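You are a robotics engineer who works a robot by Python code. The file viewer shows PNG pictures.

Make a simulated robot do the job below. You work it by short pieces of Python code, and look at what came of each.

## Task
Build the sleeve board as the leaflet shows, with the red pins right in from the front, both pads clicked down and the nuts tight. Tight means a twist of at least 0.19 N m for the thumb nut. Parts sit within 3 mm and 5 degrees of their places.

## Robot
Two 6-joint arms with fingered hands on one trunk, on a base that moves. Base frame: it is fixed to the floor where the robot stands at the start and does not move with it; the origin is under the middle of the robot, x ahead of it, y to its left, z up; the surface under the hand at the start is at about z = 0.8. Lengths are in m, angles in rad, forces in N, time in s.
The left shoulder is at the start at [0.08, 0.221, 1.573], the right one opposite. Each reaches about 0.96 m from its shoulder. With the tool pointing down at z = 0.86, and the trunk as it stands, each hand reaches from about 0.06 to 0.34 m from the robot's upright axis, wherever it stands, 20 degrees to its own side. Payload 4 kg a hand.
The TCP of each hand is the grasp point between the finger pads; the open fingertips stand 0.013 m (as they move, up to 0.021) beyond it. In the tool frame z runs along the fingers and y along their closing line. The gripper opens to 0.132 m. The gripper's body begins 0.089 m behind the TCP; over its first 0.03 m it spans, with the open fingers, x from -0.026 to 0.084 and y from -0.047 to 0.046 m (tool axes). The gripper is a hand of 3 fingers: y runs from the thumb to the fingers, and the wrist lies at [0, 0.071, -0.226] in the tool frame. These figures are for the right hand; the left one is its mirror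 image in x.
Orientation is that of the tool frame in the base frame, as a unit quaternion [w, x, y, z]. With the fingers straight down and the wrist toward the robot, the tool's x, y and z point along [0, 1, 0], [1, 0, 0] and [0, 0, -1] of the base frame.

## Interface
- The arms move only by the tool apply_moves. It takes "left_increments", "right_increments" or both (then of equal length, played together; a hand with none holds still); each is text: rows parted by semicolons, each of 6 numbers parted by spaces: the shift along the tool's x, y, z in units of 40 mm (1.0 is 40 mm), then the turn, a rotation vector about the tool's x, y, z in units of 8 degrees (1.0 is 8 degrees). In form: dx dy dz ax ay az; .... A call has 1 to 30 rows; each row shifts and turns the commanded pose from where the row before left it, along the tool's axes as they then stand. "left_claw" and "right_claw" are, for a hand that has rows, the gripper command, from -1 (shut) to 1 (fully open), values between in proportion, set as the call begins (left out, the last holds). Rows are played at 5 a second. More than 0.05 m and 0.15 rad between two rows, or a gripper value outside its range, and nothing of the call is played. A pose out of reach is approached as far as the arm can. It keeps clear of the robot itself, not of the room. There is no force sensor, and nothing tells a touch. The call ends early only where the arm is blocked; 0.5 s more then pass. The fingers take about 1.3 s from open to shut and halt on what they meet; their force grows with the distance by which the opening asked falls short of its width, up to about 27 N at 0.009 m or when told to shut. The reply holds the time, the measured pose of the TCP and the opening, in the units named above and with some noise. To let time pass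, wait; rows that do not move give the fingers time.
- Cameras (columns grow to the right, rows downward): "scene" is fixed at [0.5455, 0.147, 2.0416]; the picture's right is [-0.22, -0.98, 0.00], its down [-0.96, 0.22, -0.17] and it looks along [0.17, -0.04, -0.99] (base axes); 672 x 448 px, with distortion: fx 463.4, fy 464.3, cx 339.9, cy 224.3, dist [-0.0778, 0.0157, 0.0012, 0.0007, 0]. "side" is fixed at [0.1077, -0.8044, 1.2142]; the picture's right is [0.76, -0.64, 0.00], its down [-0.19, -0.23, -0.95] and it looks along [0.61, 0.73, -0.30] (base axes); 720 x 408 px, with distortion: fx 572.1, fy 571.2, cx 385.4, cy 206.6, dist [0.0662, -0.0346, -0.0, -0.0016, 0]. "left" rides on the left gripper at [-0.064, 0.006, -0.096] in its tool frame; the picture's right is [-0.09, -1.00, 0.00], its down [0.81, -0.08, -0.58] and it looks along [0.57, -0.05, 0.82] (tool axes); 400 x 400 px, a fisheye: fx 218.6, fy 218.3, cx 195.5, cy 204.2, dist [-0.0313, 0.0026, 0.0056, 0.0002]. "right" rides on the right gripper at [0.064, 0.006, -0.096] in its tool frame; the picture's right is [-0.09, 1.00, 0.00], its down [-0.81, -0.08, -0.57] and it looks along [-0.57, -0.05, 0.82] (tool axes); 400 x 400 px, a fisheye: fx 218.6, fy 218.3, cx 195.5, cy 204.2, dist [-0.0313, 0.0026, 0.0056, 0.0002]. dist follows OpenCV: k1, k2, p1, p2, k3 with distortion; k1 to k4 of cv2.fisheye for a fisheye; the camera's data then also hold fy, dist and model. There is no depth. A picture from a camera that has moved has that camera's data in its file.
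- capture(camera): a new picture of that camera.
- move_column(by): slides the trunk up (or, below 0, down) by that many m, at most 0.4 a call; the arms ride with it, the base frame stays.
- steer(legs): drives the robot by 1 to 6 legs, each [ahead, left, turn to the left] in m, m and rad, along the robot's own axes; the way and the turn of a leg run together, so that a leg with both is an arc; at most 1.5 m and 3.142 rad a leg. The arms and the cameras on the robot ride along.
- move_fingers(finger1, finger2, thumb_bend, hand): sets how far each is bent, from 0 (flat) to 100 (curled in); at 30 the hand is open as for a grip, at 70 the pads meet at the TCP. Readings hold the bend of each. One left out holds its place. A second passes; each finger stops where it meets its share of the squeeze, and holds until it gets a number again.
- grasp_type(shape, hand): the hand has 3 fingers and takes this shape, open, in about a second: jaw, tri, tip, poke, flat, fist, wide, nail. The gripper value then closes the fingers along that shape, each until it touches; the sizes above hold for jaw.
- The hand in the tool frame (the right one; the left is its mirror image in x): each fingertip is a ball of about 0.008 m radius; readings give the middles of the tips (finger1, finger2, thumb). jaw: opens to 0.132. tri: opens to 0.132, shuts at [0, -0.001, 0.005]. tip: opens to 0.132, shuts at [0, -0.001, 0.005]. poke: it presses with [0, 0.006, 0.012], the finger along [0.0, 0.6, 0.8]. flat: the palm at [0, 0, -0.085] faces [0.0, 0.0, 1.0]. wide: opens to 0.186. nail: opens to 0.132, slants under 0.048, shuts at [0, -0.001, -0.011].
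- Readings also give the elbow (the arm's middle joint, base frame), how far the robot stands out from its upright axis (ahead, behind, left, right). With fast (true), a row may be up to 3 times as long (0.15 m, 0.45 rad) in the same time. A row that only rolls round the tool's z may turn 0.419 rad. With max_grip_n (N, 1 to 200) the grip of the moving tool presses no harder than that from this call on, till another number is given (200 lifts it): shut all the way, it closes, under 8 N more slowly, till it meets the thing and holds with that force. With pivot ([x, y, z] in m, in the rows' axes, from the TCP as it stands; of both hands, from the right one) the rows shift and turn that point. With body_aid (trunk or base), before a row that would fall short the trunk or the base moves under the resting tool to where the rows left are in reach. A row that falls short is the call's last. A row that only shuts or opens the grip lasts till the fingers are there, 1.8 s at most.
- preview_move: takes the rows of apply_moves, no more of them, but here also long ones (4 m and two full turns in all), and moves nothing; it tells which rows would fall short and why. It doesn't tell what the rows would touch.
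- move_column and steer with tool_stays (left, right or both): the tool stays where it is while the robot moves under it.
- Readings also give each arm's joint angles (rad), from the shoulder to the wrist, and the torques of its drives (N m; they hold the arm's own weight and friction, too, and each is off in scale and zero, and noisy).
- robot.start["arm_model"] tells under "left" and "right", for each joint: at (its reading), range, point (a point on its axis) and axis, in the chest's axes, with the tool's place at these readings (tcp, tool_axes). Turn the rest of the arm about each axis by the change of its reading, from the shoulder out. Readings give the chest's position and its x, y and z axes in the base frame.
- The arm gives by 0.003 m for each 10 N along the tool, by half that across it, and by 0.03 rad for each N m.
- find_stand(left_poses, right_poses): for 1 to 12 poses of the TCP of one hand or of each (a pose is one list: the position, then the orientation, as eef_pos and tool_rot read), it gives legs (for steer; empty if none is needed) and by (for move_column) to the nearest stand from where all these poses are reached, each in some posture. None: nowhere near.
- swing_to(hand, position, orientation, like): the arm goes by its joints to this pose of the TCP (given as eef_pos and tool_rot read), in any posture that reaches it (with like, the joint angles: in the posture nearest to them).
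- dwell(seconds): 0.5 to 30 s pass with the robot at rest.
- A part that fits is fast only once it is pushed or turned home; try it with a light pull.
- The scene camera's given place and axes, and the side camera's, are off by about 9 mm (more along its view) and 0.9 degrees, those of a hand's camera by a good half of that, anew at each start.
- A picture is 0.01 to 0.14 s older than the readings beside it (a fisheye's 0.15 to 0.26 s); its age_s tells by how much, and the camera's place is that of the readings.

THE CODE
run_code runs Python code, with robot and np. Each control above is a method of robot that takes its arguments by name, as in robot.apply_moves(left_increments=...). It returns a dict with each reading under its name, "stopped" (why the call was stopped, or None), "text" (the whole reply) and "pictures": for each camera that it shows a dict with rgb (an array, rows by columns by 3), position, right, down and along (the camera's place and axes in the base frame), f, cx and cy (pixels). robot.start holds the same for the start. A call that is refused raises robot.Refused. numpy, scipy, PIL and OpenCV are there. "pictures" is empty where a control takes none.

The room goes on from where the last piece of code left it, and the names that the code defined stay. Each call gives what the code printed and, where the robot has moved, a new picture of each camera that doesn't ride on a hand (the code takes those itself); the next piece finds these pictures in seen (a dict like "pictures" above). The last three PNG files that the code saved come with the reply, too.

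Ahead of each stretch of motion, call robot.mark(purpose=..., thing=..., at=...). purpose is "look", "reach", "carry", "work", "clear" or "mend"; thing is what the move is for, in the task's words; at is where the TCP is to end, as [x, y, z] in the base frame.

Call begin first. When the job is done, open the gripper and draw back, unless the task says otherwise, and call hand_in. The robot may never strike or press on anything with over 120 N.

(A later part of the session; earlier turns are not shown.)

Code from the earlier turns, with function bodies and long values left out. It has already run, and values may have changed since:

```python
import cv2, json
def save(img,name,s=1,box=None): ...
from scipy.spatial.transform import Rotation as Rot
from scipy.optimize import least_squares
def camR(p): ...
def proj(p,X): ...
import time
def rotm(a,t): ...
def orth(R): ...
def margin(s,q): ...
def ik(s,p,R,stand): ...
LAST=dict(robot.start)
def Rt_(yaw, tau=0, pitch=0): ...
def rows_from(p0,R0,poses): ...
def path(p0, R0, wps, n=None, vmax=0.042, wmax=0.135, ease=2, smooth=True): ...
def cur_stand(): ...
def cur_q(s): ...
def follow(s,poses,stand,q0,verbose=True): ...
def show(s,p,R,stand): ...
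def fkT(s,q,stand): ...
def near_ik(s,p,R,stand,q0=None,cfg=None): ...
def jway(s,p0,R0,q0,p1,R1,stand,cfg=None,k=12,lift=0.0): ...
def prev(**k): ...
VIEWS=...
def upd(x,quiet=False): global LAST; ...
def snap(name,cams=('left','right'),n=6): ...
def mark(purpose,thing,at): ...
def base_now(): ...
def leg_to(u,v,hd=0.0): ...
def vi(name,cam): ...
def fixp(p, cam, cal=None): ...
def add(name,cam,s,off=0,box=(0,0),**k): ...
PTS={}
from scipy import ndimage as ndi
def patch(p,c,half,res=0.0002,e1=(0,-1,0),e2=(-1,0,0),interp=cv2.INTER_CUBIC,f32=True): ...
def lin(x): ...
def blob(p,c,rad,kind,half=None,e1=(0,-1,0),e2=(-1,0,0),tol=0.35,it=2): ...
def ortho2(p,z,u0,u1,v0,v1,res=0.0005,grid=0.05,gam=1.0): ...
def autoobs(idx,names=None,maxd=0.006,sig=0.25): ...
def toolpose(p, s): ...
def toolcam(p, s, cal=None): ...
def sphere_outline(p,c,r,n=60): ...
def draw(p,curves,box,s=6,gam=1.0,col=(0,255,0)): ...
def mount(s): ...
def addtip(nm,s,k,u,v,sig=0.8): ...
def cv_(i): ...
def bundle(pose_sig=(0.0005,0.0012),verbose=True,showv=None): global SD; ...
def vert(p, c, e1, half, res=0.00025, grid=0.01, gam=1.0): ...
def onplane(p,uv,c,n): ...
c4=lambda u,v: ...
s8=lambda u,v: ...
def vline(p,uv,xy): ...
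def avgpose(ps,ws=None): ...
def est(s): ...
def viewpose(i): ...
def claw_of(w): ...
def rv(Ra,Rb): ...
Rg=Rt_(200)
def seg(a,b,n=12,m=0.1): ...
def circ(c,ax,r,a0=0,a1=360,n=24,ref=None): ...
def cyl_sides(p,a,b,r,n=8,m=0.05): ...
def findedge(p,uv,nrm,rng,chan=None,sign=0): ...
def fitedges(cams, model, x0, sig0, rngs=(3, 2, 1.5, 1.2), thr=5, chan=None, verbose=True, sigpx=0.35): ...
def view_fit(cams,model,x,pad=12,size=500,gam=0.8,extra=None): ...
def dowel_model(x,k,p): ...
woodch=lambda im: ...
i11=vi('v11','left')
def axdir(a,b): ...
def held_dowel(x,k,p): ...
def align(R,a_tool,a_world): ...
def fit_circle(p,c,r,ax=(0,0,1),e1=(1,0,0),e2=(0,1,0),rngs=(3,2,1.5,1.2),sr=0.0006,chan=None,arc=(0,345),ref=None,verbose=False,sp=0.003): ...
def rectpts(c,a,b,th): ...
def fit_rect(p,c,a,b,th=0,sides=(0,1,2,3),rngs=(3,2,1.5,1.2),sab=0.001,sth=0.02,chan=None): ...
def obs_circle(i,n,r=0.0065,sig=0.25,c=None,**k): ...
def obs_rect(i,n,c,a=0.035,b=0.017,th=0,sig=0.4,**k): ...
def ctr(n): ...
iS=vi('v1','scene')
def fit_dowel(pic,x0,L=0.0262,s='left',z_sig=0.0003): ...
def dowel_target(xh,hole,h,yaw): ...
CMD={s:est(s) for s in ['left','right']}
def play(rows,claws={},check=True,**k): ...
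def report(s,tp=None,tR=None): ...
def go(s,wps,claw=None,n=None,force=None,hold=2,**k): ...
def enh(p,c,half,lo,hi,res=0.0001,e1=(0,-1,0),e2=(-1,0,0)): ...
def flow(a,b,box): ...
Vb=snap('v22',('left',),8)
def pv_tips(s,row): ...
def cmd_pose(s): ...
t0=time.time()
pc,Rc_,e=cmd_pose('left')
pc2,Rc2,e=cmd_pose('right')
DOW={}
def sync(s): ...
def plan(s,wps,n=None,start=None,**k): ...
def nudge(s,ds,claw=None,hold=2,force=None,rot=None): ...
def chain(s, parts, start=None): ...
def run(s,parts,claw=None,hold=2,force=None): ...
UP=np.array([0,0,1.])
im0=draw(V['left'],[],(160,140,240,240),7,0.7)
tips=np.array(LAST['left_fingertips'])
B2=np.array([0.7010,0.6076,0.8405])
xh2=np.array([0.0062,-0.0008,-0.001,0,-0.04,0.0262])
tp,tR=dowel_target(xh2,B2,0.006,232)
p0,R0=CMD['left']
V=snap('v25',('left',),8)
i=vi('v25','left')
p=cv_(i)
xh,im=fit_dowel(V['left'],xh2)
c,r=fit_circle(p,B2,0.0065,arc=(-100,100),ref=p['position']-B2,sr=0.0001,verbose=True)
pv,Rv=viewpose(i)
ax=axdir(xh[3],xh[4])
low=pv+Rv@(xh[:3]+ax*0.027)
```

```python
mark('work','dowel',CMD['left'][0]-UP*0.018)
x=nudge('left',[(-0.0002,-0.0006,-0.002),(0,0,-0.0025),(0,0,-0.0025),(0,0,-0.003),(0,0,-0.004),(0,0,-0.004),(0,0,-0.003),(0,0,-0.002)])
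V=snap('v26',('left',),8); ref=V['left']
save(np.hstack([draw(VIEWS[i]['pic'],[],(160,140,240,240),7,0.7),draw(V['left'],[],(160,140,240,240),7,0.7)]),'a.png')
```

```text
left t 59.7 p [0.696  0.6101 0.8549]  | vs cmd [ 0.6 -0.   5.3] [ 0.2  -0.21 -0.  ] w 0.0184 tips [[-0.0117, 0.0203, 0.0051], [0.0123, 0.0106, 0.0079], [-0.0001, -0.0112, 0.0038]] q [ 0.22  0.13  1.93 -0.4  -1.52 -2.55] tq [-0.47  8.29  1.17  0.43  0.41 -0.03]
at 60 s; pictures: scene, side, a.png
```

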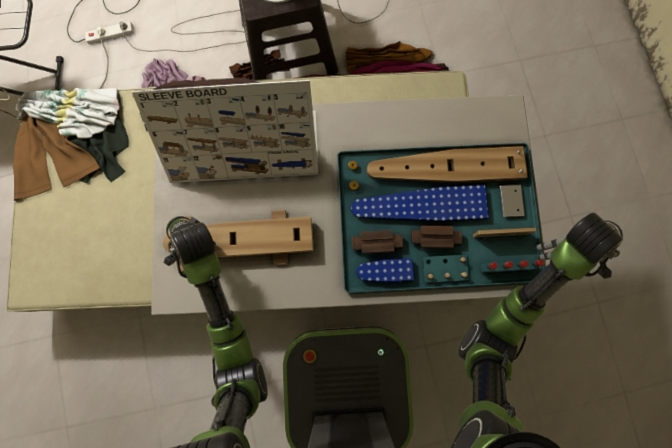

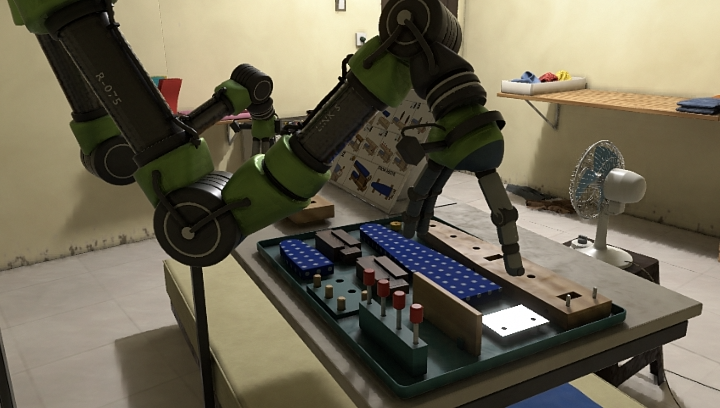

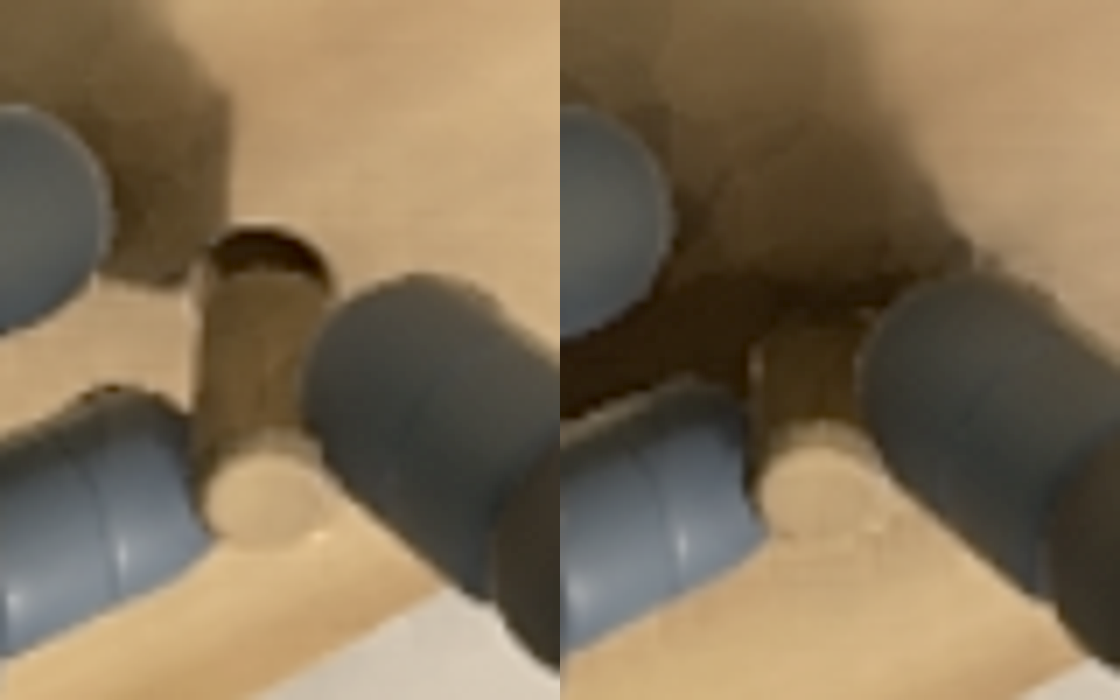

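```python
x=nudge('left',[(0,0,0.004),(0,0,0.0025),(0,0,0.002)])
V=snap('v27',('left',),8)
save(np.hstack([draw(ref,[],(160,140,240,240),7,0.6),draw(V['left'],[],(160,140,240,240),7,0.6)]),'a.png')
print('dowel top',flow(ref,V['left'],(187,200,209,221)),'board',flow(ref,V['left'],(250,70,330,150)))
```

```text
left t 60.9 p [0.6966 0.6091 0.8575]  | vs cmd [ 1.2 -1.1 -0.6] [ 0.06  0.19 -0.01] w 0.0209 tips [[-0.0117, 0.0203, 0.0051], [0.0123, 0.0075, 0.0051], [-0.0007, -0.0136, 0.006]] q [ 0.22  0.14  1.94 -0.4  -1.54 -2.56] tq [-0.37 13.17  7.98 -0.2   0.48 -0.14]
dowel top [ 3.47 -0.09  0.99] board [-2.21 -1.84  1.  ]
at 61 s; pictures: scene, side, a.png
```

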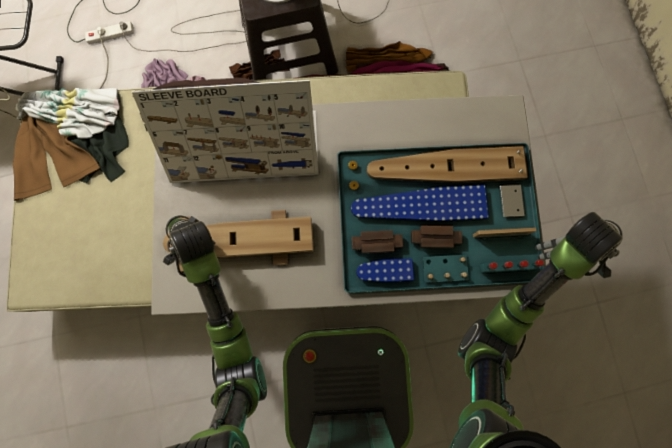

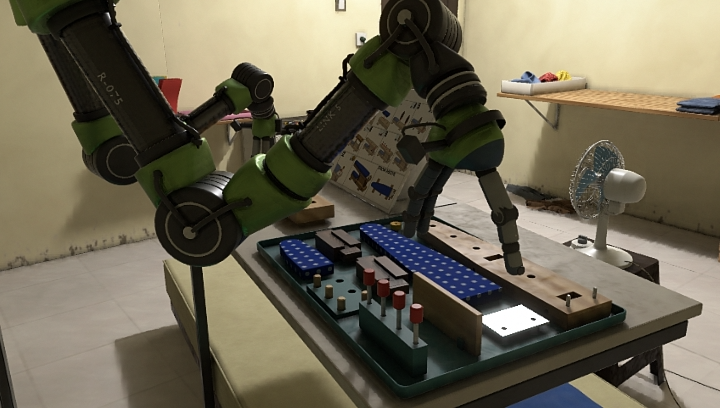

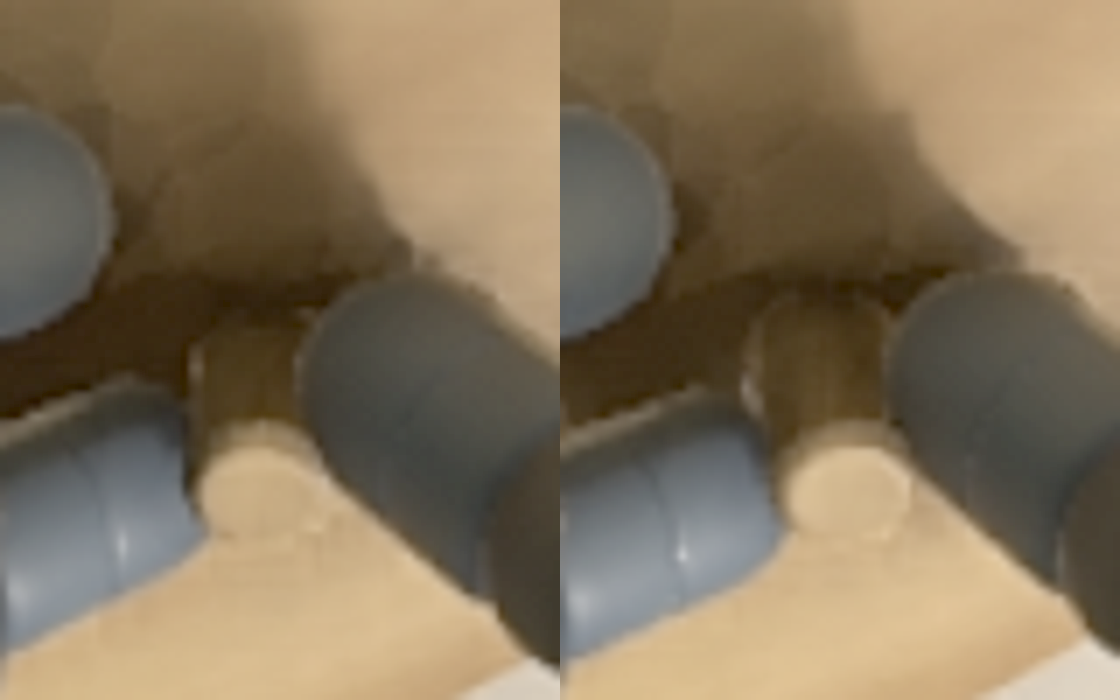

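```python
x=nudge('left',[(0,0,-0.003)],hold=0)
p0,R0=CMD['left']; Rp=Rt_(232)
DT=np.array([0.7008,0.6066,0.8557])
tp=DT-Rp@np.array([0,-0.021,0.0125])
mark('work','dowel',tp)
x=run('left',[([(p0+UP*0.002,R0),(p0+UP*0.018,Rp),(tp+UP*0.005,Rp)],dict(n=6,ease=1)),([(tp-UP*0.009,Rp)],dict(n=5,ease=0))],claw=claw_of(0.024))
V=snap('v28',('left',),8)
save(np.hstack([draw(Vb['left'],[],(170,130,270,230),6,0.7),draw(V['left'],[],(170,130,270,230),6,0.7)]),'a.png')
```

```text
left t 61.7 p [0.6961 0.6102 0.8556]  | vs cmd [0.7 0.1 0.6] [ 0.14  0.04 -0.1 ] w 0.0206 tips [[-0.0117, 0.0203, 0.0051], [0.012, 0.0095, 0.0072], [0.0006, -0.013, 0.0057]] q [ 0.22  0.14  1.93 -0.4  -1.53 -2.55] tq [-0.89 11.82  5.89 -0.06  0.06 -0.2 ]
left t 65.0 p [0.6901 0.5909 0.8668] err mm [2.3 0.9 7.6] deg [ 0.95 -0.66  0.06] | vs cmd [2.3 0.9 7.6] [ 0.95 -0.66  0.06] w 0.0245 tips [[-0.0117, 0.0203, 0.0051], [0.0116, 0.0199, 0.0046], [-0.0007, -0.0207, 0.0029]] q [ 0.16  0.09  2.   -0.46 -1.53 -2.51] tq [-1.6   4.93  0.34  1.18 -0.74 -0.12]
at 65 s; pictures: scene, side, a.png
```

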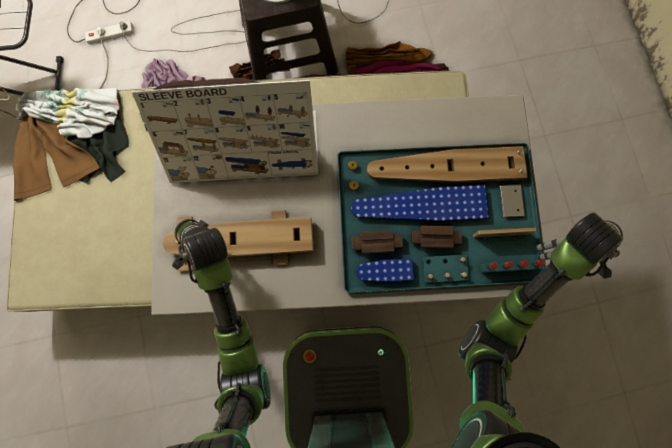

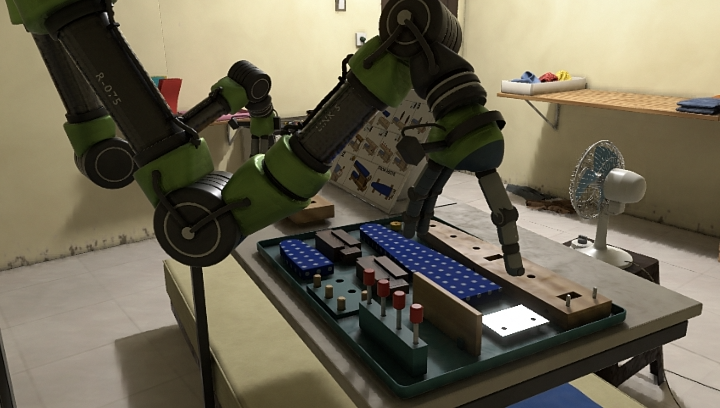

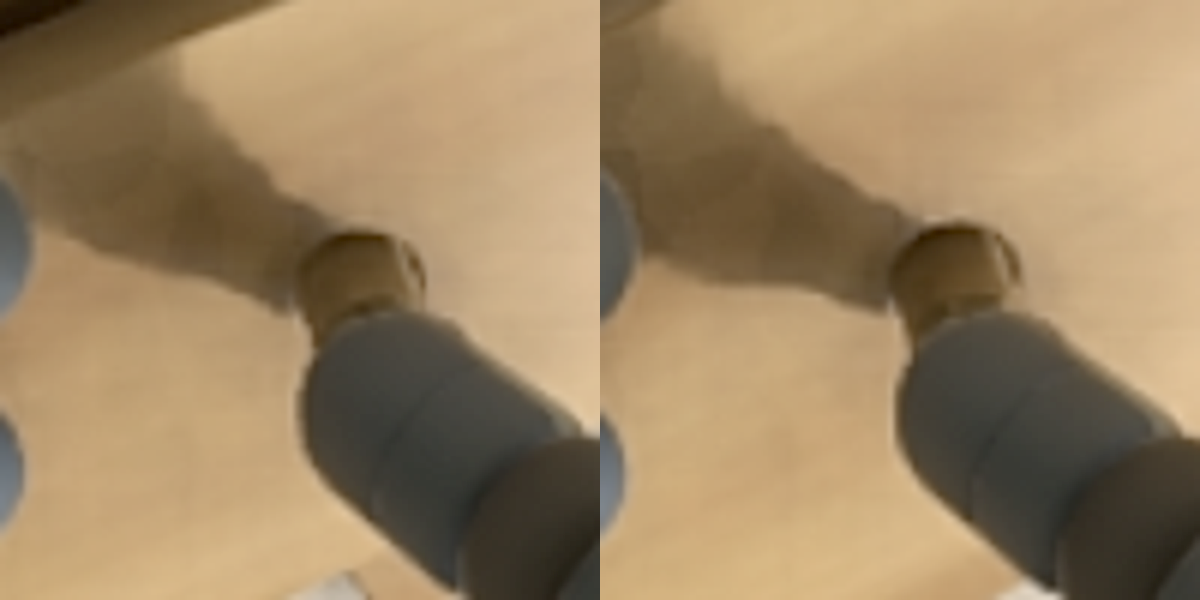

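```python
p0,R0=CMD['left']
tp=np.array([0.7008,0.6066,0.8563])-Rp@np.array([0.006,-0.0005,0.0])
mark('work','dowel',tp)
x=run('left',[([(p0+UP*0.014,Rp),(tp+UP*0.016,Rp),(tp,Rp)],dict(n=7,ease=1))],hold=0)
x=upd(robot.move_fingers(finger2=69,thumb_bend=68.5,hand='left')); report('left')
ref=snap('v29',('left',),8)['left']
x=nudge('left',[(0,0,0.0015),(0,0,0.0015)])
V=snap('v30',('left',),8)
save(np.hstack([draw(ref,[],(160,140,240,240),7,0.6),draw(V['left'],[],(160,140,240,240),7,0.6)]),'a.png')
print('dowel top',flow(ref,V['left'],(187,200,209,221)),'board',flow(ref,V['left'],(250,70,330,150)))
```

```text
left t 67.1 p [0.6961 0.6088 0.856 ] err mm [ 0.3 -1.1 -0.3] deg [ 0.16  0.2  -0.05] | vs cmd [ 0.3 -1.1 -0.3] [ 0.16  0.2  -0.05] w 0.0243 tips [[-0.0117, 0.0203, 0.0051], [0.0116, 0.0199, 0.0046], [-0.0009, -0.0211, 0.0037]] q [ 0.2   0.11  1.95 -0.43 -1.5  -2.54] tq [-0.78 14.16  7.28 -0.29  0.56 -0.18]
left t 68.5 p [0.6963 0.6087 0.8561]  | vs cmd [ 0.6 -1.2 -0.2] [ 0.17  0.18 -0.11] w 0.02 tips [[-0.0117, 0.0203, 0.0051], [0.013, 0.0088, 0.0046], [0.0001, -0.0133, 0.0042]] q [ 0.2   0.11  1.95 -0.43 -1.5  -2.54] tq [-0.45 12.95  7.15 -0.15  0.41 -0.21]
left t 69.4 p [0.6952 0.6101 0.8596]  | vs cmd [-0.6  0.2  0.3] [ 0.13  0.16 -0.14] w 0.0196 tips [[-0.0117, 0.0203, 0.0051], [0.0127, 0.0084, 0.0059], [0.0001, -0.0133, 0.0042]] q [ 0.21  0.11  1.96 -0.43 -1.51 -2.54] tq [-0.65 13.66  7.36 -0.4   0.36 -0.3 ]
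dowel top [ 0.17 -0.05  0.99] board [-1.61  1.58  0.99]
at 69 s; pictures: scene, side, a.png
```

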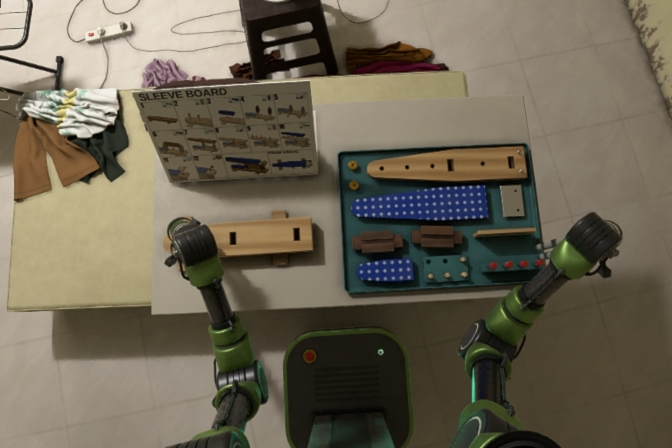

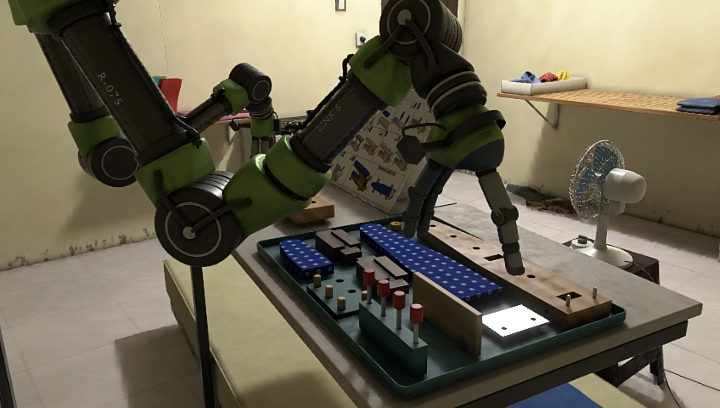

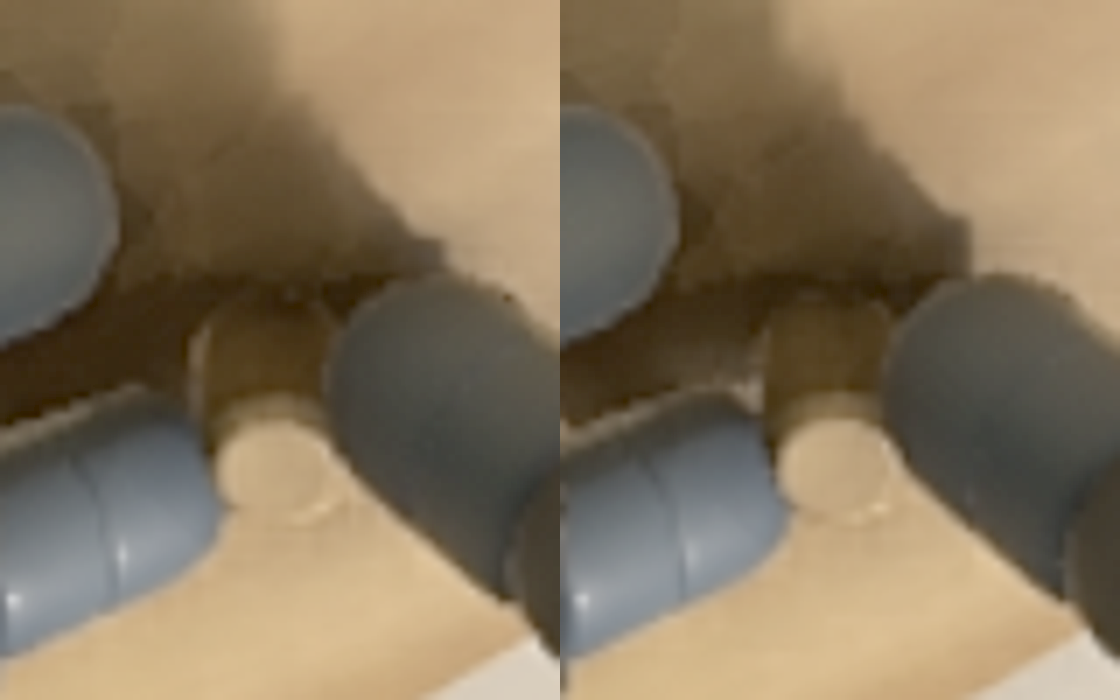

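```python
ims=[ortho2(cv_(i_),0.8215,0.53,0.66,0.04,0.24,0.0003,grid=0.01,gam=0.7) for i_ in [vi('v3','left'),i11]]
ims+=[ortho2(cv_(i_),0.8215,0.53,0.66,0.04,0.24,0.0003,grid=0.01,gam=0.7) for i_ in [vi('v2','left'),iS]]
save(np.vstack([np.hstack(ims[:2]),np.hstack(ims[2:])]),'a.png')
def hypcam(s,p,R):
    q=toolcam(VIEWS[vi('v0',s)]['pic'],s); Rq=R@camR(q); q['position']=np.array(p)+R@q['position']; q['right'],q['down'],q['along']=Rq.T; return q
stn=cur_stand()
for p_,R_w in [([0.60,0.82,0.93],Rt_(235,25)),([0.62,0.82,0.92],Rt_(222,35)),([0.62,0.80,0.92],Rt_(215,40))]:
    show('left',p_,R_w,stn); q=hypcam('left',p_,R_w); print(q['position'],proj(q,[[0.68,0.45,1.0],[0.68,0.45,0.9],[0.70,0.6776,0.85],[0.70,0.6076,0.85],[0.70,0.53,0.85]]).round(0).tolist())
for t in (-50,-60,-70): show('right',[0.66,0.45,0.98],Rt_(180,t),stn)
show('right',[0.597,0.118,0.82],Rt_(180),stn); show('right',[0.701,0.627,0.86],Rt_(180),stn); show('right',[0.701,0.627,0.9],Rt_(180),stn)
```

```text
left [0.6, 0.82, 0.93] [ 0.99  0.2   2.    0.35 -1.47 -2.92] m 0.09 B m 0.07 elb [0.32 0.57 0.96]
[0.5203 0.8678 0.9871] [[44.0, 300.0], [53.0, 251.0], [144.0, 208.0], [112.0, 218.0], [86.0, 226.0]]
left [0.62, 0.82, 0.92] [ 1.05  0.27  1.8   0.67 -1.47 -3.09] m -0.09 B m 0.39 elb [0.33 0.59 0.97]
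[0.5474 0.8908 0.9602] [[81.0, 287.0], [86.0, 239.0], [162.0, 191.0], [135.0, 203.0], [114.0, 212.0]]
left [0.62, 0.8, 0.92] [ 1.07  0.28  1.76  0.81 -1.52  3.13] m -0.12 B m 0.49 elb [0.33 0.59 0.97]
[0.5548 0.8816 0.9512] [[107.0, 278.0], [111.0, 229.0], [187.0, 178.0], [159.0, 190.0], [138.0, 200.0]]
right [0.66, 0.45, 0.98] [-0.64  0.19  1.98  0.1  -1.12 -2.15] m 0.58 B m -0.18 elb [0.35 0.1  0.96]
right [0.66, 0.45, 0.98] [-0.59  0.12  1.97  0.24 -0.94 -2.15] m 0.60 B m -0.04 elb [0.33 0.08 0.95]
right [0.66, 0.45, 0.98] [-0.56  0.06  1.93  0.41 -0.74 -2.18] m 0.64 B m 0.13 elb [0.31 0.06 0.95]
right [0.597, 0.118, 0.82] [-0.31 -0.23  2.2  -0.21 -1.3  -2.84] m 0.16 B m -0.07 elb [0.21 0.01 0.95]
right [0.701, 0.627, 0.86] OUT
right [0.701, 0.627, 0.9] OUT
at 69 s; pictures: a.png
```

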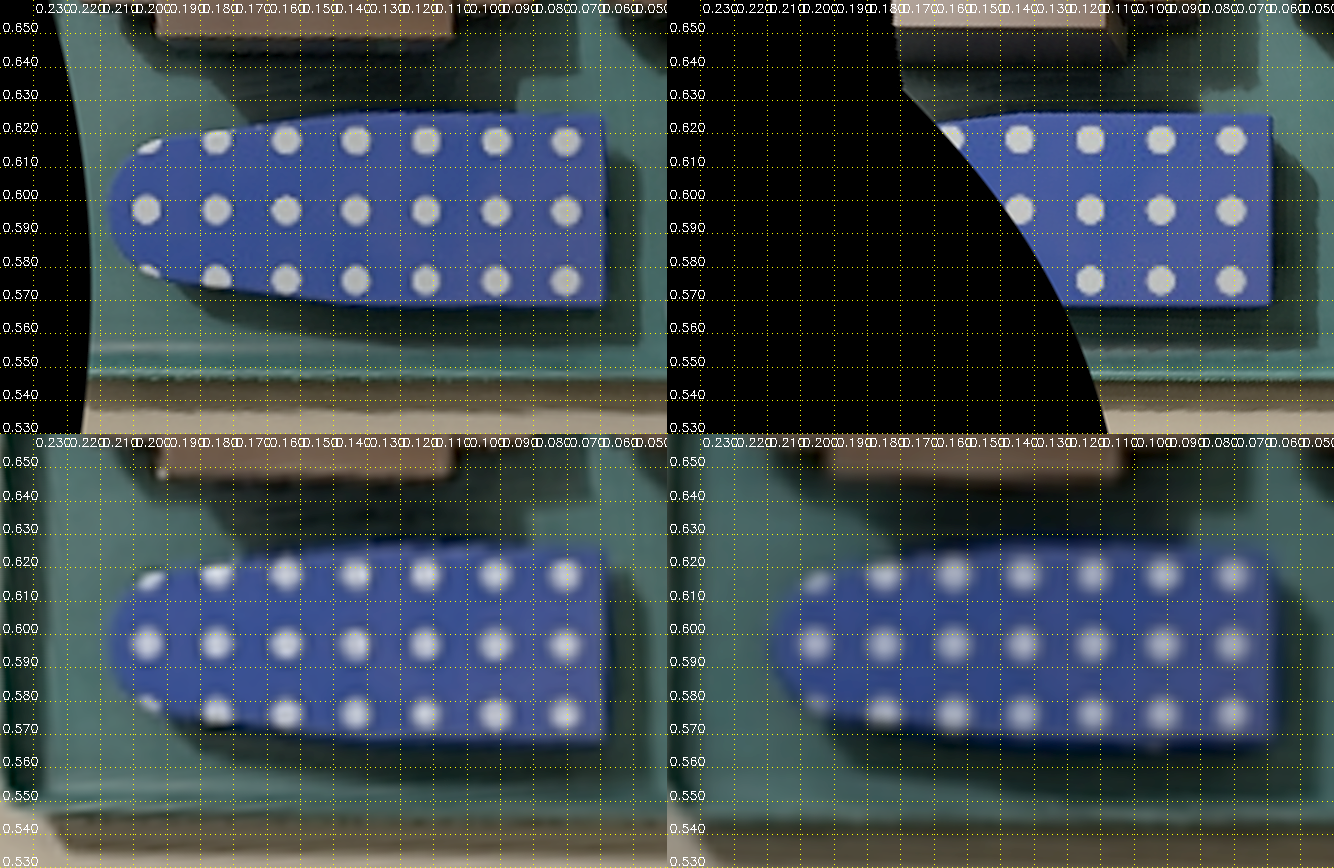

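```python
def handmask(s):
    m=np.zeros((400,400),np.uint8)
    polys=[[(0,200),(40,160),(80,150),(88,210),(82,250),(100,330),(135,400),(0,400)],[(303,195),(335,185),(375,255),(372,400),(270,400),(290,330),(305,270)],[(0,388),(400,380),(400,400),(0,400)]]
    for p in polys: cv2.fillPoly(m,[np.array(p,np.int32)],1)
    yy,xx=np.mgrid[:400,:400]; m[np.hypot(xx-195.5,yy-204)>222]=1; m[:3]=1; m[:,:3]=1; m[:,-3:]=1
    if s=='right': m=m[:,::-1]
    return ndi.distance_transform_edt(m==0)
FREE={s:handmask(s) for s in['left','right']}
def vis(s,q,X):
    uv=np.clip(proj(q,X).round().astype(int),0,399); return FREE[s][uv[:,1],uv[:,0]]
res=[]
Rl_=Rt_(180,-70); look=np.array([0.70,0.52,0.98]); Rpad=Rl_@Rt_(180,-12).T
padpts=np.array([look+Rpad@np.array([a,b,-0.015]) for a in(-0.03,0.03) for b in(-0.06,0.09)])
for u in(0.6,0.65,0.7):
  for v in(0.78,0.82):
    for yaw in range(200,250,5):
      for tau in(0,10,20,30):
        p_=np.array([u,v,0.93]); R_w=Rt_(yaw,tau); so=ik('left',p_,R_w,stn)
        if not so or margin('left',so[0]).min()<0.1: continue
        q=hypcam('left',p_,R_w); res.append((vis('left',q,padpts).min(),vis('left',q,[[0.70,0.72,0.85],[0.67,0.58,0.85]]).min(),u,v,yaw,tau))
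res.sort(reverse=True); print(res[:8])
show('right',look,Rl_,stn)
for t in(-12,-15): show('right',[0.597,0.118,0.82],Rt_(180,t),stn); show('right',[0.701,0.627,0.86],Rt_(180,t),stn)
```

```text
[(np.float64(44.0), np.float64(63.12685640834652), 0.6, 0.82, 200, 30), (np.float64(16.0), np.float64(65.0), 0.6, 0.82, 200, 20), (np.float64(13.0), np.float64(61.66036003787198), 0.65, 0.82, 200, 20), (np.float64(0.0), np.float64(70.61161377563892), 0.6, 0.82, 205, 10), (np.float64(0.0), np.float64(67.11929677819934), 0.6, 0.82, 200, 0), (np.float64(0.0), np.float64(67.0), 0.6, 0.82, 200, 10), (np.float64(0.0), np.float64(64.53681120105021), 0.65, 0.78, 200, 10), (np.float64(0.0), np.float64(62.81719509815764), 0.6, 0.82, 205, 0)]
right [0.7  0.52 0.98] [-0.64  0.25  1.69  0.32 -0.66 -2.1 ] m 0.88 B m 0.04 elb [0.36 0.11 0.97]
right [0.597, 0.118, 0.82] [-0.15 -0.27  2.21  0.06 -1.23 -2.91] m 0.09 B m -0.21 elb [0.2  0.02 0.95]
right [0.701, 0.627, 0.86] [-0.97  0.92  0.62 -0.54 -1.03 -1.93] m 0.58 B m 0.26 elb [0.44 0.3  1.13]
right [0.597, 0.118, 0.82] [-0.11 -0.27  2.21  0.14 -1.21 -2.94] m 0.07 B m -0.14 elb [0.2  0.02 0.95]
right [0.701, 0.627, 0.86] [-0.96  0.87  0.71 -0.5  -1.03 -1.94] m 0.68 B m 0.23 elb [0.44 0.29 1.11]
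at 69 s; pictures: none, as the robot has not moved
```

```python
res=[]
for look in ([0.72,0.45,0.96],[0.76,0.45,0.96],[0.76,0.40,0.96],[0.72,0.40,0.96]):
  padpts=np.array([look+Rpad@np.array([a,b,-0.015]) for a in(-0.03,0.03) for b in(-0.06,0.09)])
  for u in(0.62,0.66,0.70):
    for v in(0.60,0.64,0.68):
      for yaw in range(195,235,5):
        for tau in(0,10,20):
          p_=np.array([u,v,0.92]); R_w=Rt_(yaw,tau); so=ik('left',p_,R_w,stn)
          if not so or margin('left',so[0]).min()<0.08 or so[0][5]>0: continue
          q=hypcam('left',p_,R_w); res.append((round(float(vis('left',q,padpts).min()),1),look,u,v,yaw,tau))
res.sort(key=lambda r:-r[0]); 
for r in res[:12]: print(r)
```

```text
(21.0, [0.76, 0.4, 0.96], 0.62, 0.64, 225, 20)
(20.0, [0.76, 0.45, 0.96], 0.62, 0.68, 225, 20)
(20.0, [0.76, 0.4, 0.96], 0.62, 0.64, 220, 20)
(18.0, [0.76, 0.4, 0.96], 0.66, 0.64, 215, 20)
(17.0, [0.76, 0.4, 0.96], 0.62, 0.6, 230, 20)
(16.0, [0.76, 0.4, 0.96], 0.62, 0.6, 225, 20)
(15.0, [0.76, 0.45, 0.96], 0.62, 0.64, 230, 20)
(14.0, [0.76, 0.45, 0.96], 0.62, 0.64, 225, 20)
(14.0, [0.76, 0.4, 0.96], 0.62, 0.6, 220, 20)
(14.0, [0.76, 0.4, 0.96], 0.66, 0.6, 220, 20)
(14.0, [0.72, 0.4, 0.96], 0.62, 0.6, 220, 20)
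(13.0, [0.72, 0.45, 0.96], 0.62, 0.64, 225, 20)
at 69 s; pictures: none, as the robot has not moved
```

```python
def both(pl,pr,claws={},hold=2,force=None):
    R={}; PPs={}
    for s,parts in(('left',pl),('right',pr)):
        if parts: R[s],PPs[s]=chain(s,parts)
    n=max(len(r) for r in R.values())+hold
    R={s:np.r_[r,np.zeros((n-len(r),6))] for s,r in R.items()}
    for a in range(0,n,30): x=play({s:r[a:a+30] for s,r in R.items()},claws if a==0 else {},**({'max_grip_n':force} if force else {}))
    for s in R: report(s,*PPs[s][-1])
    return x
x=nudge('left',[(0,0,-0.004)],hold=0)
p0,R0=CMD['left']; LW=(np.array([0.62,0.68,0.92]),Rt_(225,20))
PADC=np.array([0.5970,0.118,0.8145])      # middle of the fingertips on the pad
padyaw=np.degrees(np.arctan2(PTS['S6_0'][0]-PTS['S0_0'][0],PTS['S0_0'][1]-PTS['S6_0'][1])); print(padyaw)
Rs=Rt_(180+padyaw,-12); tps=PADC-Rs@np.array([0,-0.0012,0.005])
pr0,Rr0=CMD['right']
partsR=[([([0.62,-0.1,0.96],Rt_(135,-5)),([0.60,0.09,0.90],Rt_(176,-11)),(tps+UP*0.035,Rs),(tps+UP*0.024,Rs)],dict(ease=2))]
print(follow('right',chain('right',partsR)[1],cur_stand(),cur_q('right'),False))
mark('reach','small pad',tps)
x=both([([(p0+UP*0.001,R0)],dict(n=2)),([(p0+UP*0.03,R0),LW],dict(n=8))],partsR,{'left':claw_of(0.05),'right':claw_of(0.063)})
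V=snap('v31',('left','right'),8)
save(np.hstack([V['left']['rgb'],V['right']['rgb']]),'a.png',2)
```

```text
left t 70.0 p [0.696  0.6096 0.8557]  | vs cmd [ 0.2 -0.3  0.4] [ 0.15  0.1  -0.02] w 0.0195 tips [[-0.0117, 0.0203, 0.0051], [0.0127, 0.0084, 0.0059], [0.0001, -0.0133, 0.0042]] q [ 0.2   0.11  1.95 -0.43 -1.5  -2.54] tq [-1.17 11.76  6.75 -0.34  0.41 -0.23]
-0.25031647642708466
(array([-0.1455, -0.2507,  2.2687,  0.0619, -1.3005, -2.9056]), np.float64(0.0964012791000175), np.float64(0.09768729145185762))
left t 74.0 p [0.6191 0.6787 0.9184] err mm [-0.9 -1.3 -1.6] deg [ 0.17  0.19 -0.07] | vs cmd [-0.9 -1.3 -1.6] [ 0.17  0.19 -0.07] w 0.0489 tips [[-0.012, 0.0347, 0.0046], [0.0121, 0.0333, 0.006], [-0.0003, -0.0341, 0.0049]] q [ 0.69  0.    2.24  0.2  -1.5  -2.86] tq [-0.6  10.46  7.48  0.1   0.68 -0.06]
right t 74.0 p [0.5968 0.1186 0.8441] err mm [1.  1.7 0.7] deg [ 0.24  0.16 -0.19] | vs cmd [1.  1.7 0.7] [ 0.24  0.16 -0.19] w 0.0627 tips [[0.0122, 0.0393, 0.0049], [-0.0123, 0.0395, 0.0046], [-0.0001, -0.0416, 0.0038]] q [-0.15 -0.26  2.28  0.06 -1.3  -2.9 ] tq [ 0.14  7.41  6.13  0.51  0.56 -0.08]
at 74 s; pictures: scene, side, a.png
```

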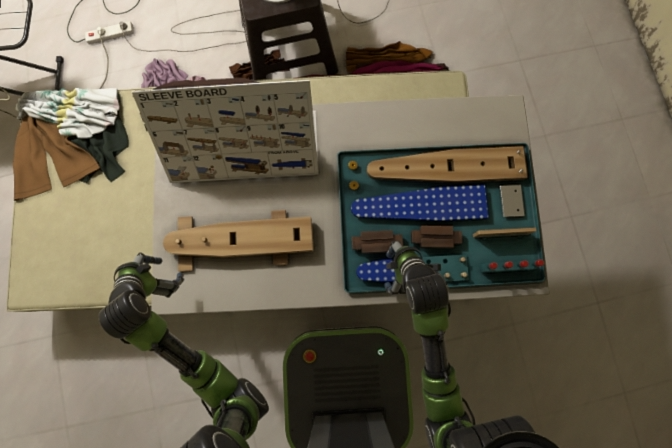

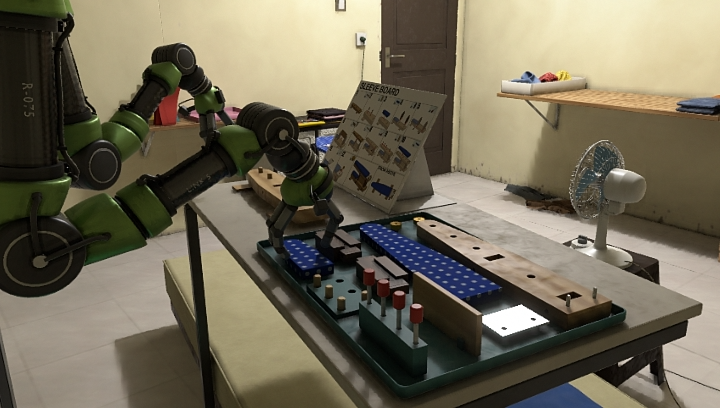

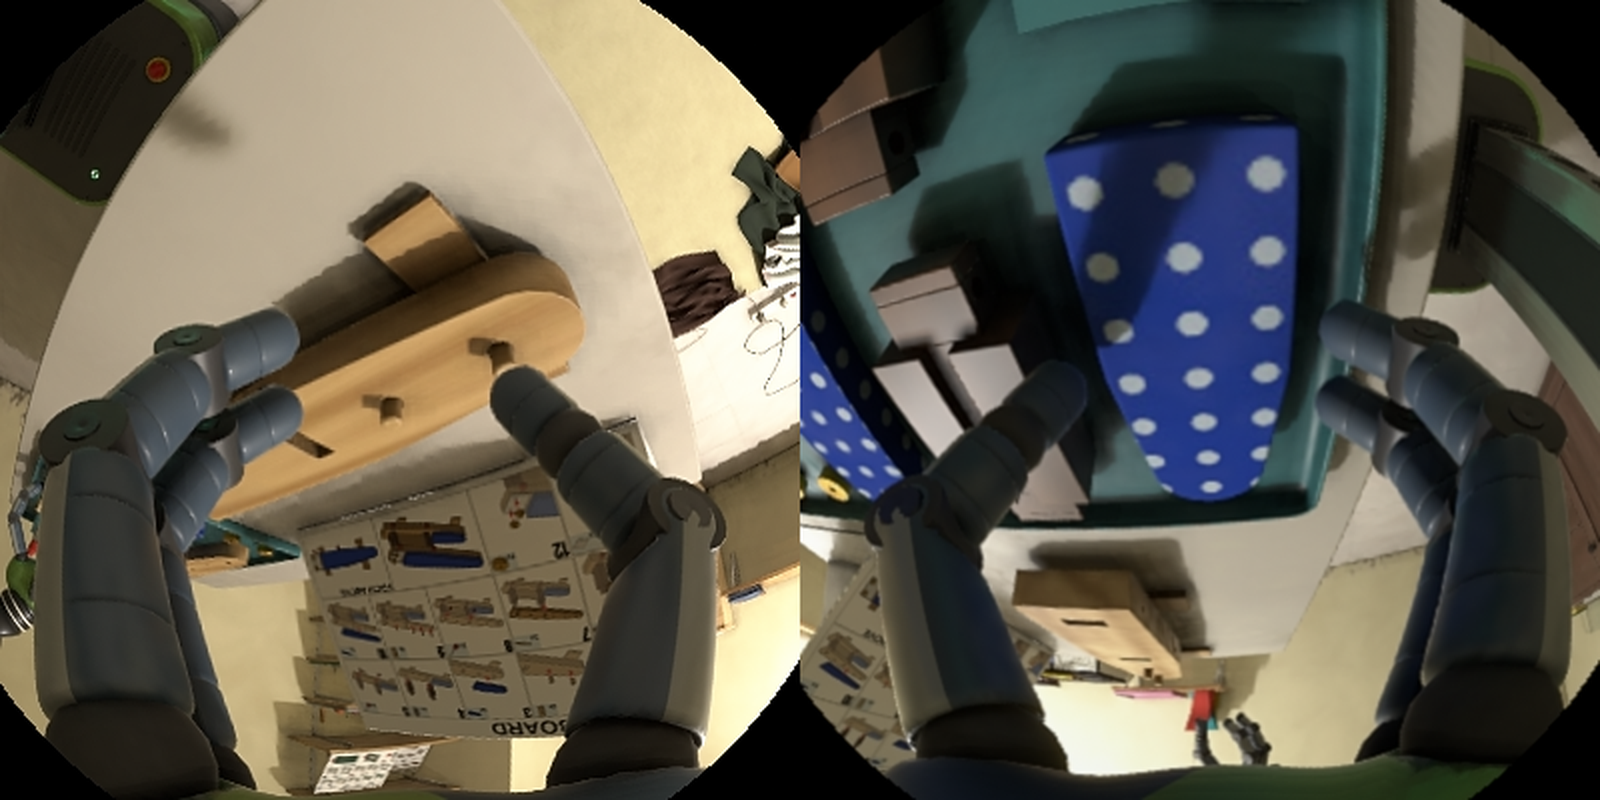

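```python
i31=vi('v31','right'); autoobs([i31],maxd=0.005); E=bundle((0.0007,0.0015),showv=1)
pv,Rv=viewpose(i31); print(pv,est('right')[0],CMD['right'][0],rv(Rv,CMD['right'][1]))
print([pv+Rv@np.array(t) for t in LAST['right_fingertips']])
q=toolcam(V['right'],'right')
save(draw(q,[sphere_outline(q,c,r) for c,r in zip(LAST['right_fingertips'],(0.008,0.008,0.009))],(90,135,310,235),6,0.6),'a.png')
```

```text
v31 right 12; 
left [-0.91  0.51  6.66  4.16 -0.43  3.62] +- [0.28 0.24 0.37 1.38 1.45 1.2 ]
right [-1.89  2.    5.73 -5.71 -3.22  1.48] +- [0.4  0.34 0.42 1.58 1.46 1.39]
scene [ -3.46   0.17 -10.67   2.1   -9.61   6.44] +- [4.09 6.29 1.37 5.05 3.22 1.2 ]
side [ 0.74 -1.92 -1.82 -2.11 -1.72 -3.59] +- [5.21 6.08 5.74 5.07 4.22 6.41]
v31 right 12 rms 0.46 [ 0.2  -1.42  1.07  0.5   0.21  0.11]
[0.596  0.1189 0.8433] [0.5968 0.1186 0.8441] [0.5958 0.117  0.8434] [ 0.2295  0.2028 -0.1867]
[array([0.5566, 0.1083, 0.8361]), array([0.5566, 0.1322, 0.8416]), array([0.6376, 0.1195, 0.8395])]
at 74 s; pictures: a.png
```

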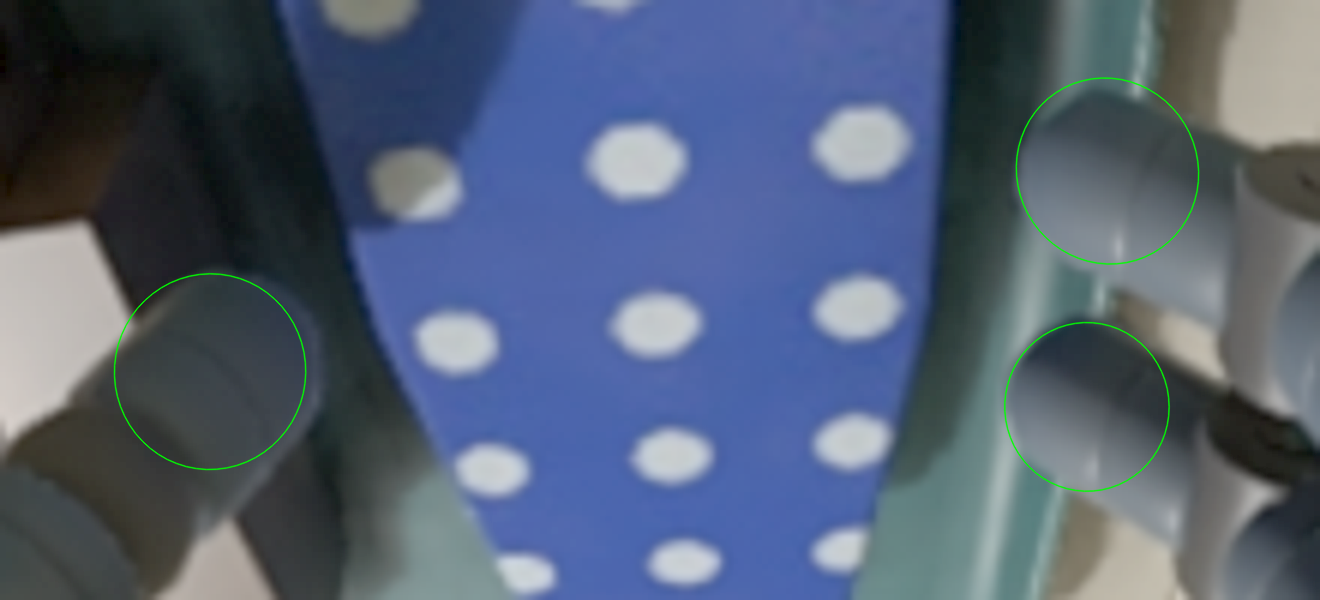

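```python
print([(k[1],e.round(1)) for k,e in E.items() if k[0]==i31])
Rs=Rt_(180+padyaw,-11)
tps=np.array([0.5980,0.0965,0.8148])-Rs@np.array([0,0,0.0048])
show('right',tps,Rs,cur_stand())
mark('reach','small pad',tps)
x=run('right',[([(tps+UP*0.019,Rs)],dict(n=3,ease=1)),([(tps,Rs)],dict(n=3,ease=1))])
V=snap('v32',('right',),8); i32=vi('v32','right'); autoobs([i32],maxd=0.005); E=bundle((0.0007,0.0015),showv=1)
pv,Rv=viewpose(i32); print(pv,[pv+Rv@np.array(t) for t in LAST['right_fingertips']])
save(V['right'],'a.png',2.5)
```

```text
[('S1_0', array([ 0.1, -0. ])), ('S2_0', array([ 0.1, -0. ])), ('S3_0', array([ 0., -0.])), ('S4_-1', array([0., 0.])), ('S4_0', array([0.1, 0. ])), ('S4_1', array([-1.9, -0.8])), ('S5_-1', array([ 0., -0.])), ('S5_0', array([ 0., -0.])), ('S5_1', array([0.2, 0. ])), ('S6_-1', array([-0.1, -0. ])), ('S6_0', array([-0.3, -0. ])), ('S6_1', array([0.8, 0.1]))]
right [0.598  0.0956 0.8195] [-0.08 -0.27  2.21  0.09 -1.23 -2.98] m 0.02 B m -0.19 elb [0.2  0.02 0.95]
right t 75.9 p [0.5983 0.0961 0.8207] err mm [0.3 0.5 1.2] deg [-0.08  0.32 -0.15] | vs cmd [0.3 0.5 1.2] [-0.08  0.32 -0.15] w 0.0623 tips [[0.0122, 0.0393, 0.0049], [-0.0123, 0.0395, 0.0046], [-0.0001, -0.0416, 0.0038]] q [-0.08 -0.27  2.22  0.09 -1.24 -2.98] tq [-0.75  5.27  4.27  0.38  0.29 -0.02]
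v32 right 12; 
left [-0.9   0.54  6.48  4.31 -0.48  3.5 ] +- [0.28 0.24 0.35 1.36 1.44 1.19]
right [-2.06  1.89  5.59 -5.87 -2.96  1.91] +- [0.37 0.33 0.39 1.55 1.39 1.35]
scene [ -3.49   0.07 -10.71   1.95  -9.65   6.32] +- [4.07 6.29 1.36 5.04 3.21 1.19]
side [ 0.56 -1.76 -1.9  -1.85 -1.71 -3.82] +- [5.21 6.07 5.73 5.07 4.22 6.4 ]
v32 right 12 rms 0.09 [-0.76 -0.91 -0.24  0.26 -0.89  0.44]
[0.5993 0.0961 0.821 ] [array([0.5599, 0.0854, 0.8141]), array([0.5599, 0.1094, 0.819 ]), array([0.6409, 0.0966, 0.8171])]
at 76 s; pictures: scene, side, a.png
```

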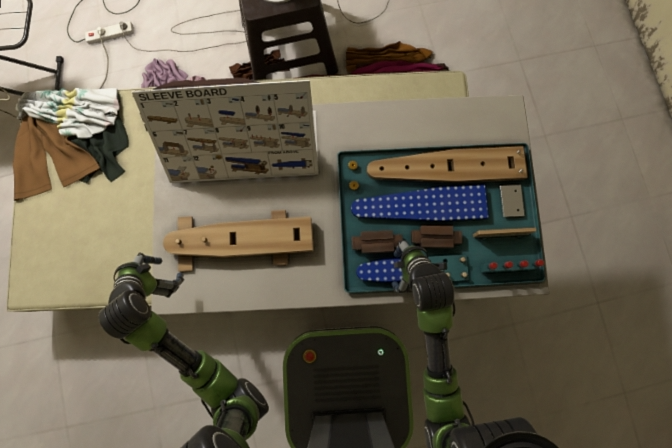

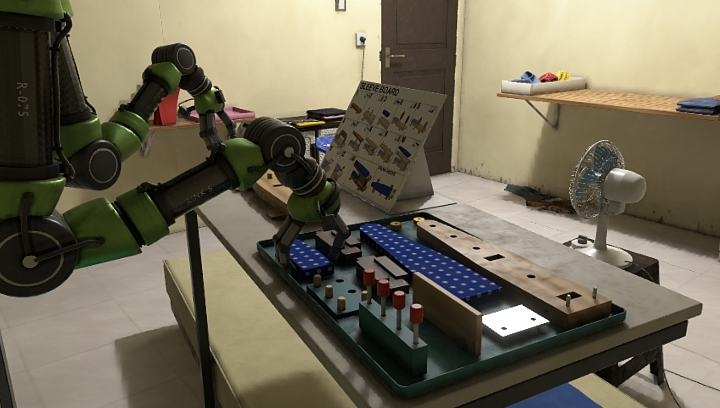

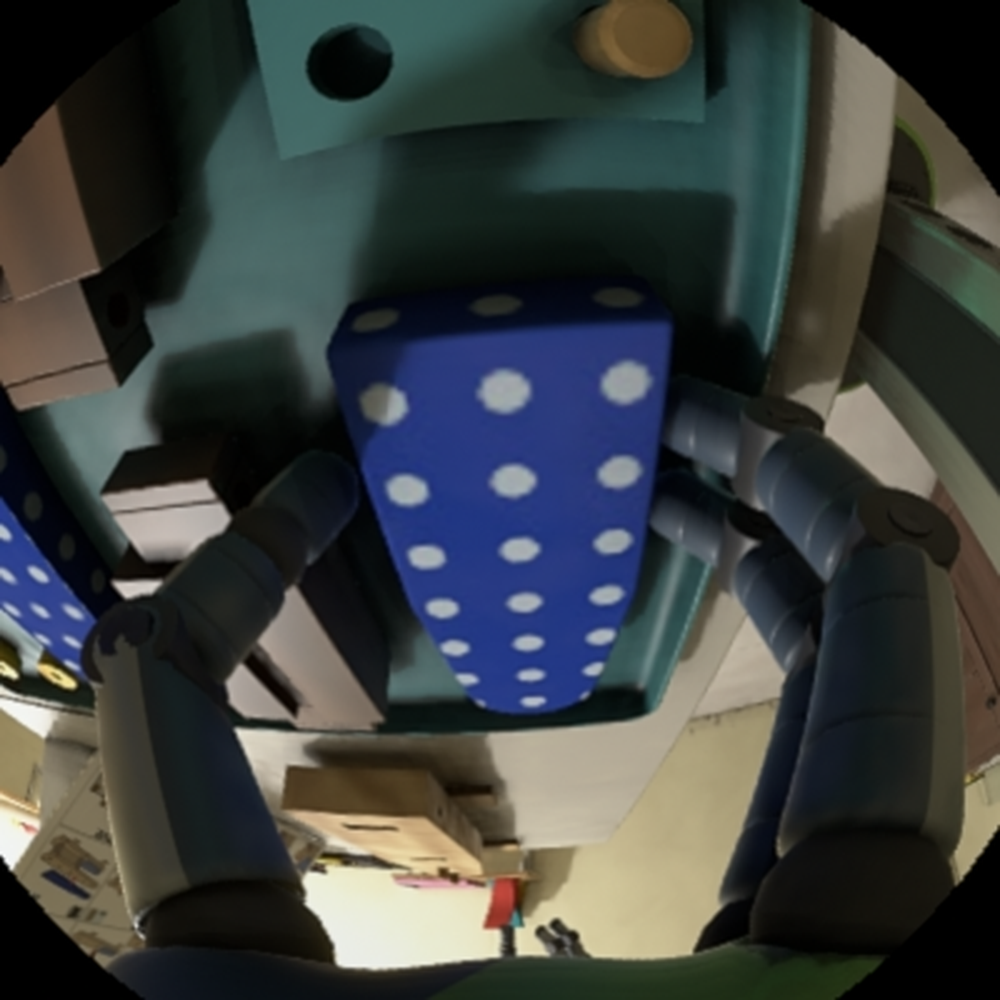

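```python
x=nudge('right',[(-0.0006,0,-0.0012),(0,0,-0.0012)],claw=claw_of(0.059),hold=0)
x=play({'right':np.zeros((1,6))},{'right':-1},max_grip_n=25); report('right')
V=snap('v33',('right',),8); i33=vi('v33','right')
PADS={n:PTS[n].copy() for n in PTS if n.startswith('S')}
def pnp_obj(q,model,p0,R0,rad=0.0042,kind='dot',it=2,verbose=True,prior=(0.01,0.1),maxd=0.006):
    # model: name -> point in object frame; pose (p,R) in the frame of camera q
    p,R=np.array(p0,float),R0
    for k in range(it):
        X=[];U=[];W=[]
        for n,m in model.items():
            c=p+R@m; d=c-q['position']; inc=abs(d@R[:,2])/np.linalg.norm(d)
            if inc<0.3 or d@q['along']<0.01: continue
            b=blob(q,c,rad,kind,e1=R[:,0],e2=R[:,1],tol=0.2)
            if b is None or np.linalg.norm(b[0]-c)>maxd: continue
            X.append(m); U.append(proj(q,b[0])[0])
        X=np.array(X);U=np.array(U)
        f=lambda x:np.r_[(proj(q,p+x[:3]+X@(Rot.from_rotvec(x[3:]).as_matrix()@R).T)-U).ravel()/0.1,x[:3]/prior[0],x[3:]/prior[1]]
        so=least_squares(f,np.zeros(6),loss='soft_l1',x_scale=0.001); p=p+so.x[:3]; R=Rot.from_rotvec(so.x[3:]).as_matrix()@R
    if verbose: print('pnp n',len(X),'med px %.2f'%(np.median(np.abs(so.fun[:-6]))*0.1),'sd',(np.sqrt(np.diag(np.linalg.inv(so.jac.T@so.jac)))*1000).round(2))
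    return p,R
# pad frame: origin on the top at the middle dot, axes as the table's
SP0=np.mean([PADS['S%d_0'%j] for j in range(7)],0); print(SP0,[np.round(np.linalg.norm(PADS['S%d_0'%j]-PADS['S%d_0'%(j+1)]),4) for j in range(6)])
PITCH=0.02087
SMOD={'%d_%d'%(j,i):np.array([i*PITCH,(3-j)*PITCH,0]) for j in range(7) for i in(-1,0,1) if i==0 or j>=2}
pv,Rv=est('right'); q=toolcam(V['right'],'right')
hp,hR=pnp_obj(q,SMOD,Rv.T@(SP0-pv),Rv.T@rotm([0,0,1],np.radians(padyaw))); print(hp,pv+Rv@hp,rv(Rv@hR,np.eye(3)))
save(V['right'],'a.png',2.5)
```

```text
right t 76.9 p [0.5971 0.0967 0.8207]  | vs cmd [-0.3  1.2  3.6] [-0.06  0.42 -0.1 ] w 0.0596 tips [[0.0125, 0.0364, 0.0036], [-0.0119, 0.0362, 0.0051], [-0.0002, -0.0393, 0.0043]] q [-0.08 -0.27  2.22  0.09 -1.24 -2.98] tq [-0.51  4.94  3.48  0.35  0.31 -0.07]
right t 78.0 p [0.5965 0.0971 0.8206]  | vs cmd [-0.9  1.5  3.5] [-0.09  0.46 -0.13] w 0.053 tips [[0.0128, 0.0356, 0.004], [-0.0122, 0.0365, 0.005], [-0.0005, -0.0319, 0.003]] q [-0.09 -0.27  2.22  0.09 -1.24 -2.97] tq [-0.32  5.35  3.59  0.42  0.76 -0.11]
[0.597  0.1335 0.8245] [np.float64(0.0208), np.float64(0.0207), np.float64(0.0207), np.float64(0.0208), np.float64(0.0209), np.float64(0.0207)]
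pnp n 17 med px 0.05 sd [0.07 0.02 0.08 1.51 0.99 0.53]
[-0.0379  0.0009  0.0036] [0.596  0.135  0.8243] [ 0.2132 -0.1402 -0.4886]
at 78 s; pictures: scene, side, a.png
```

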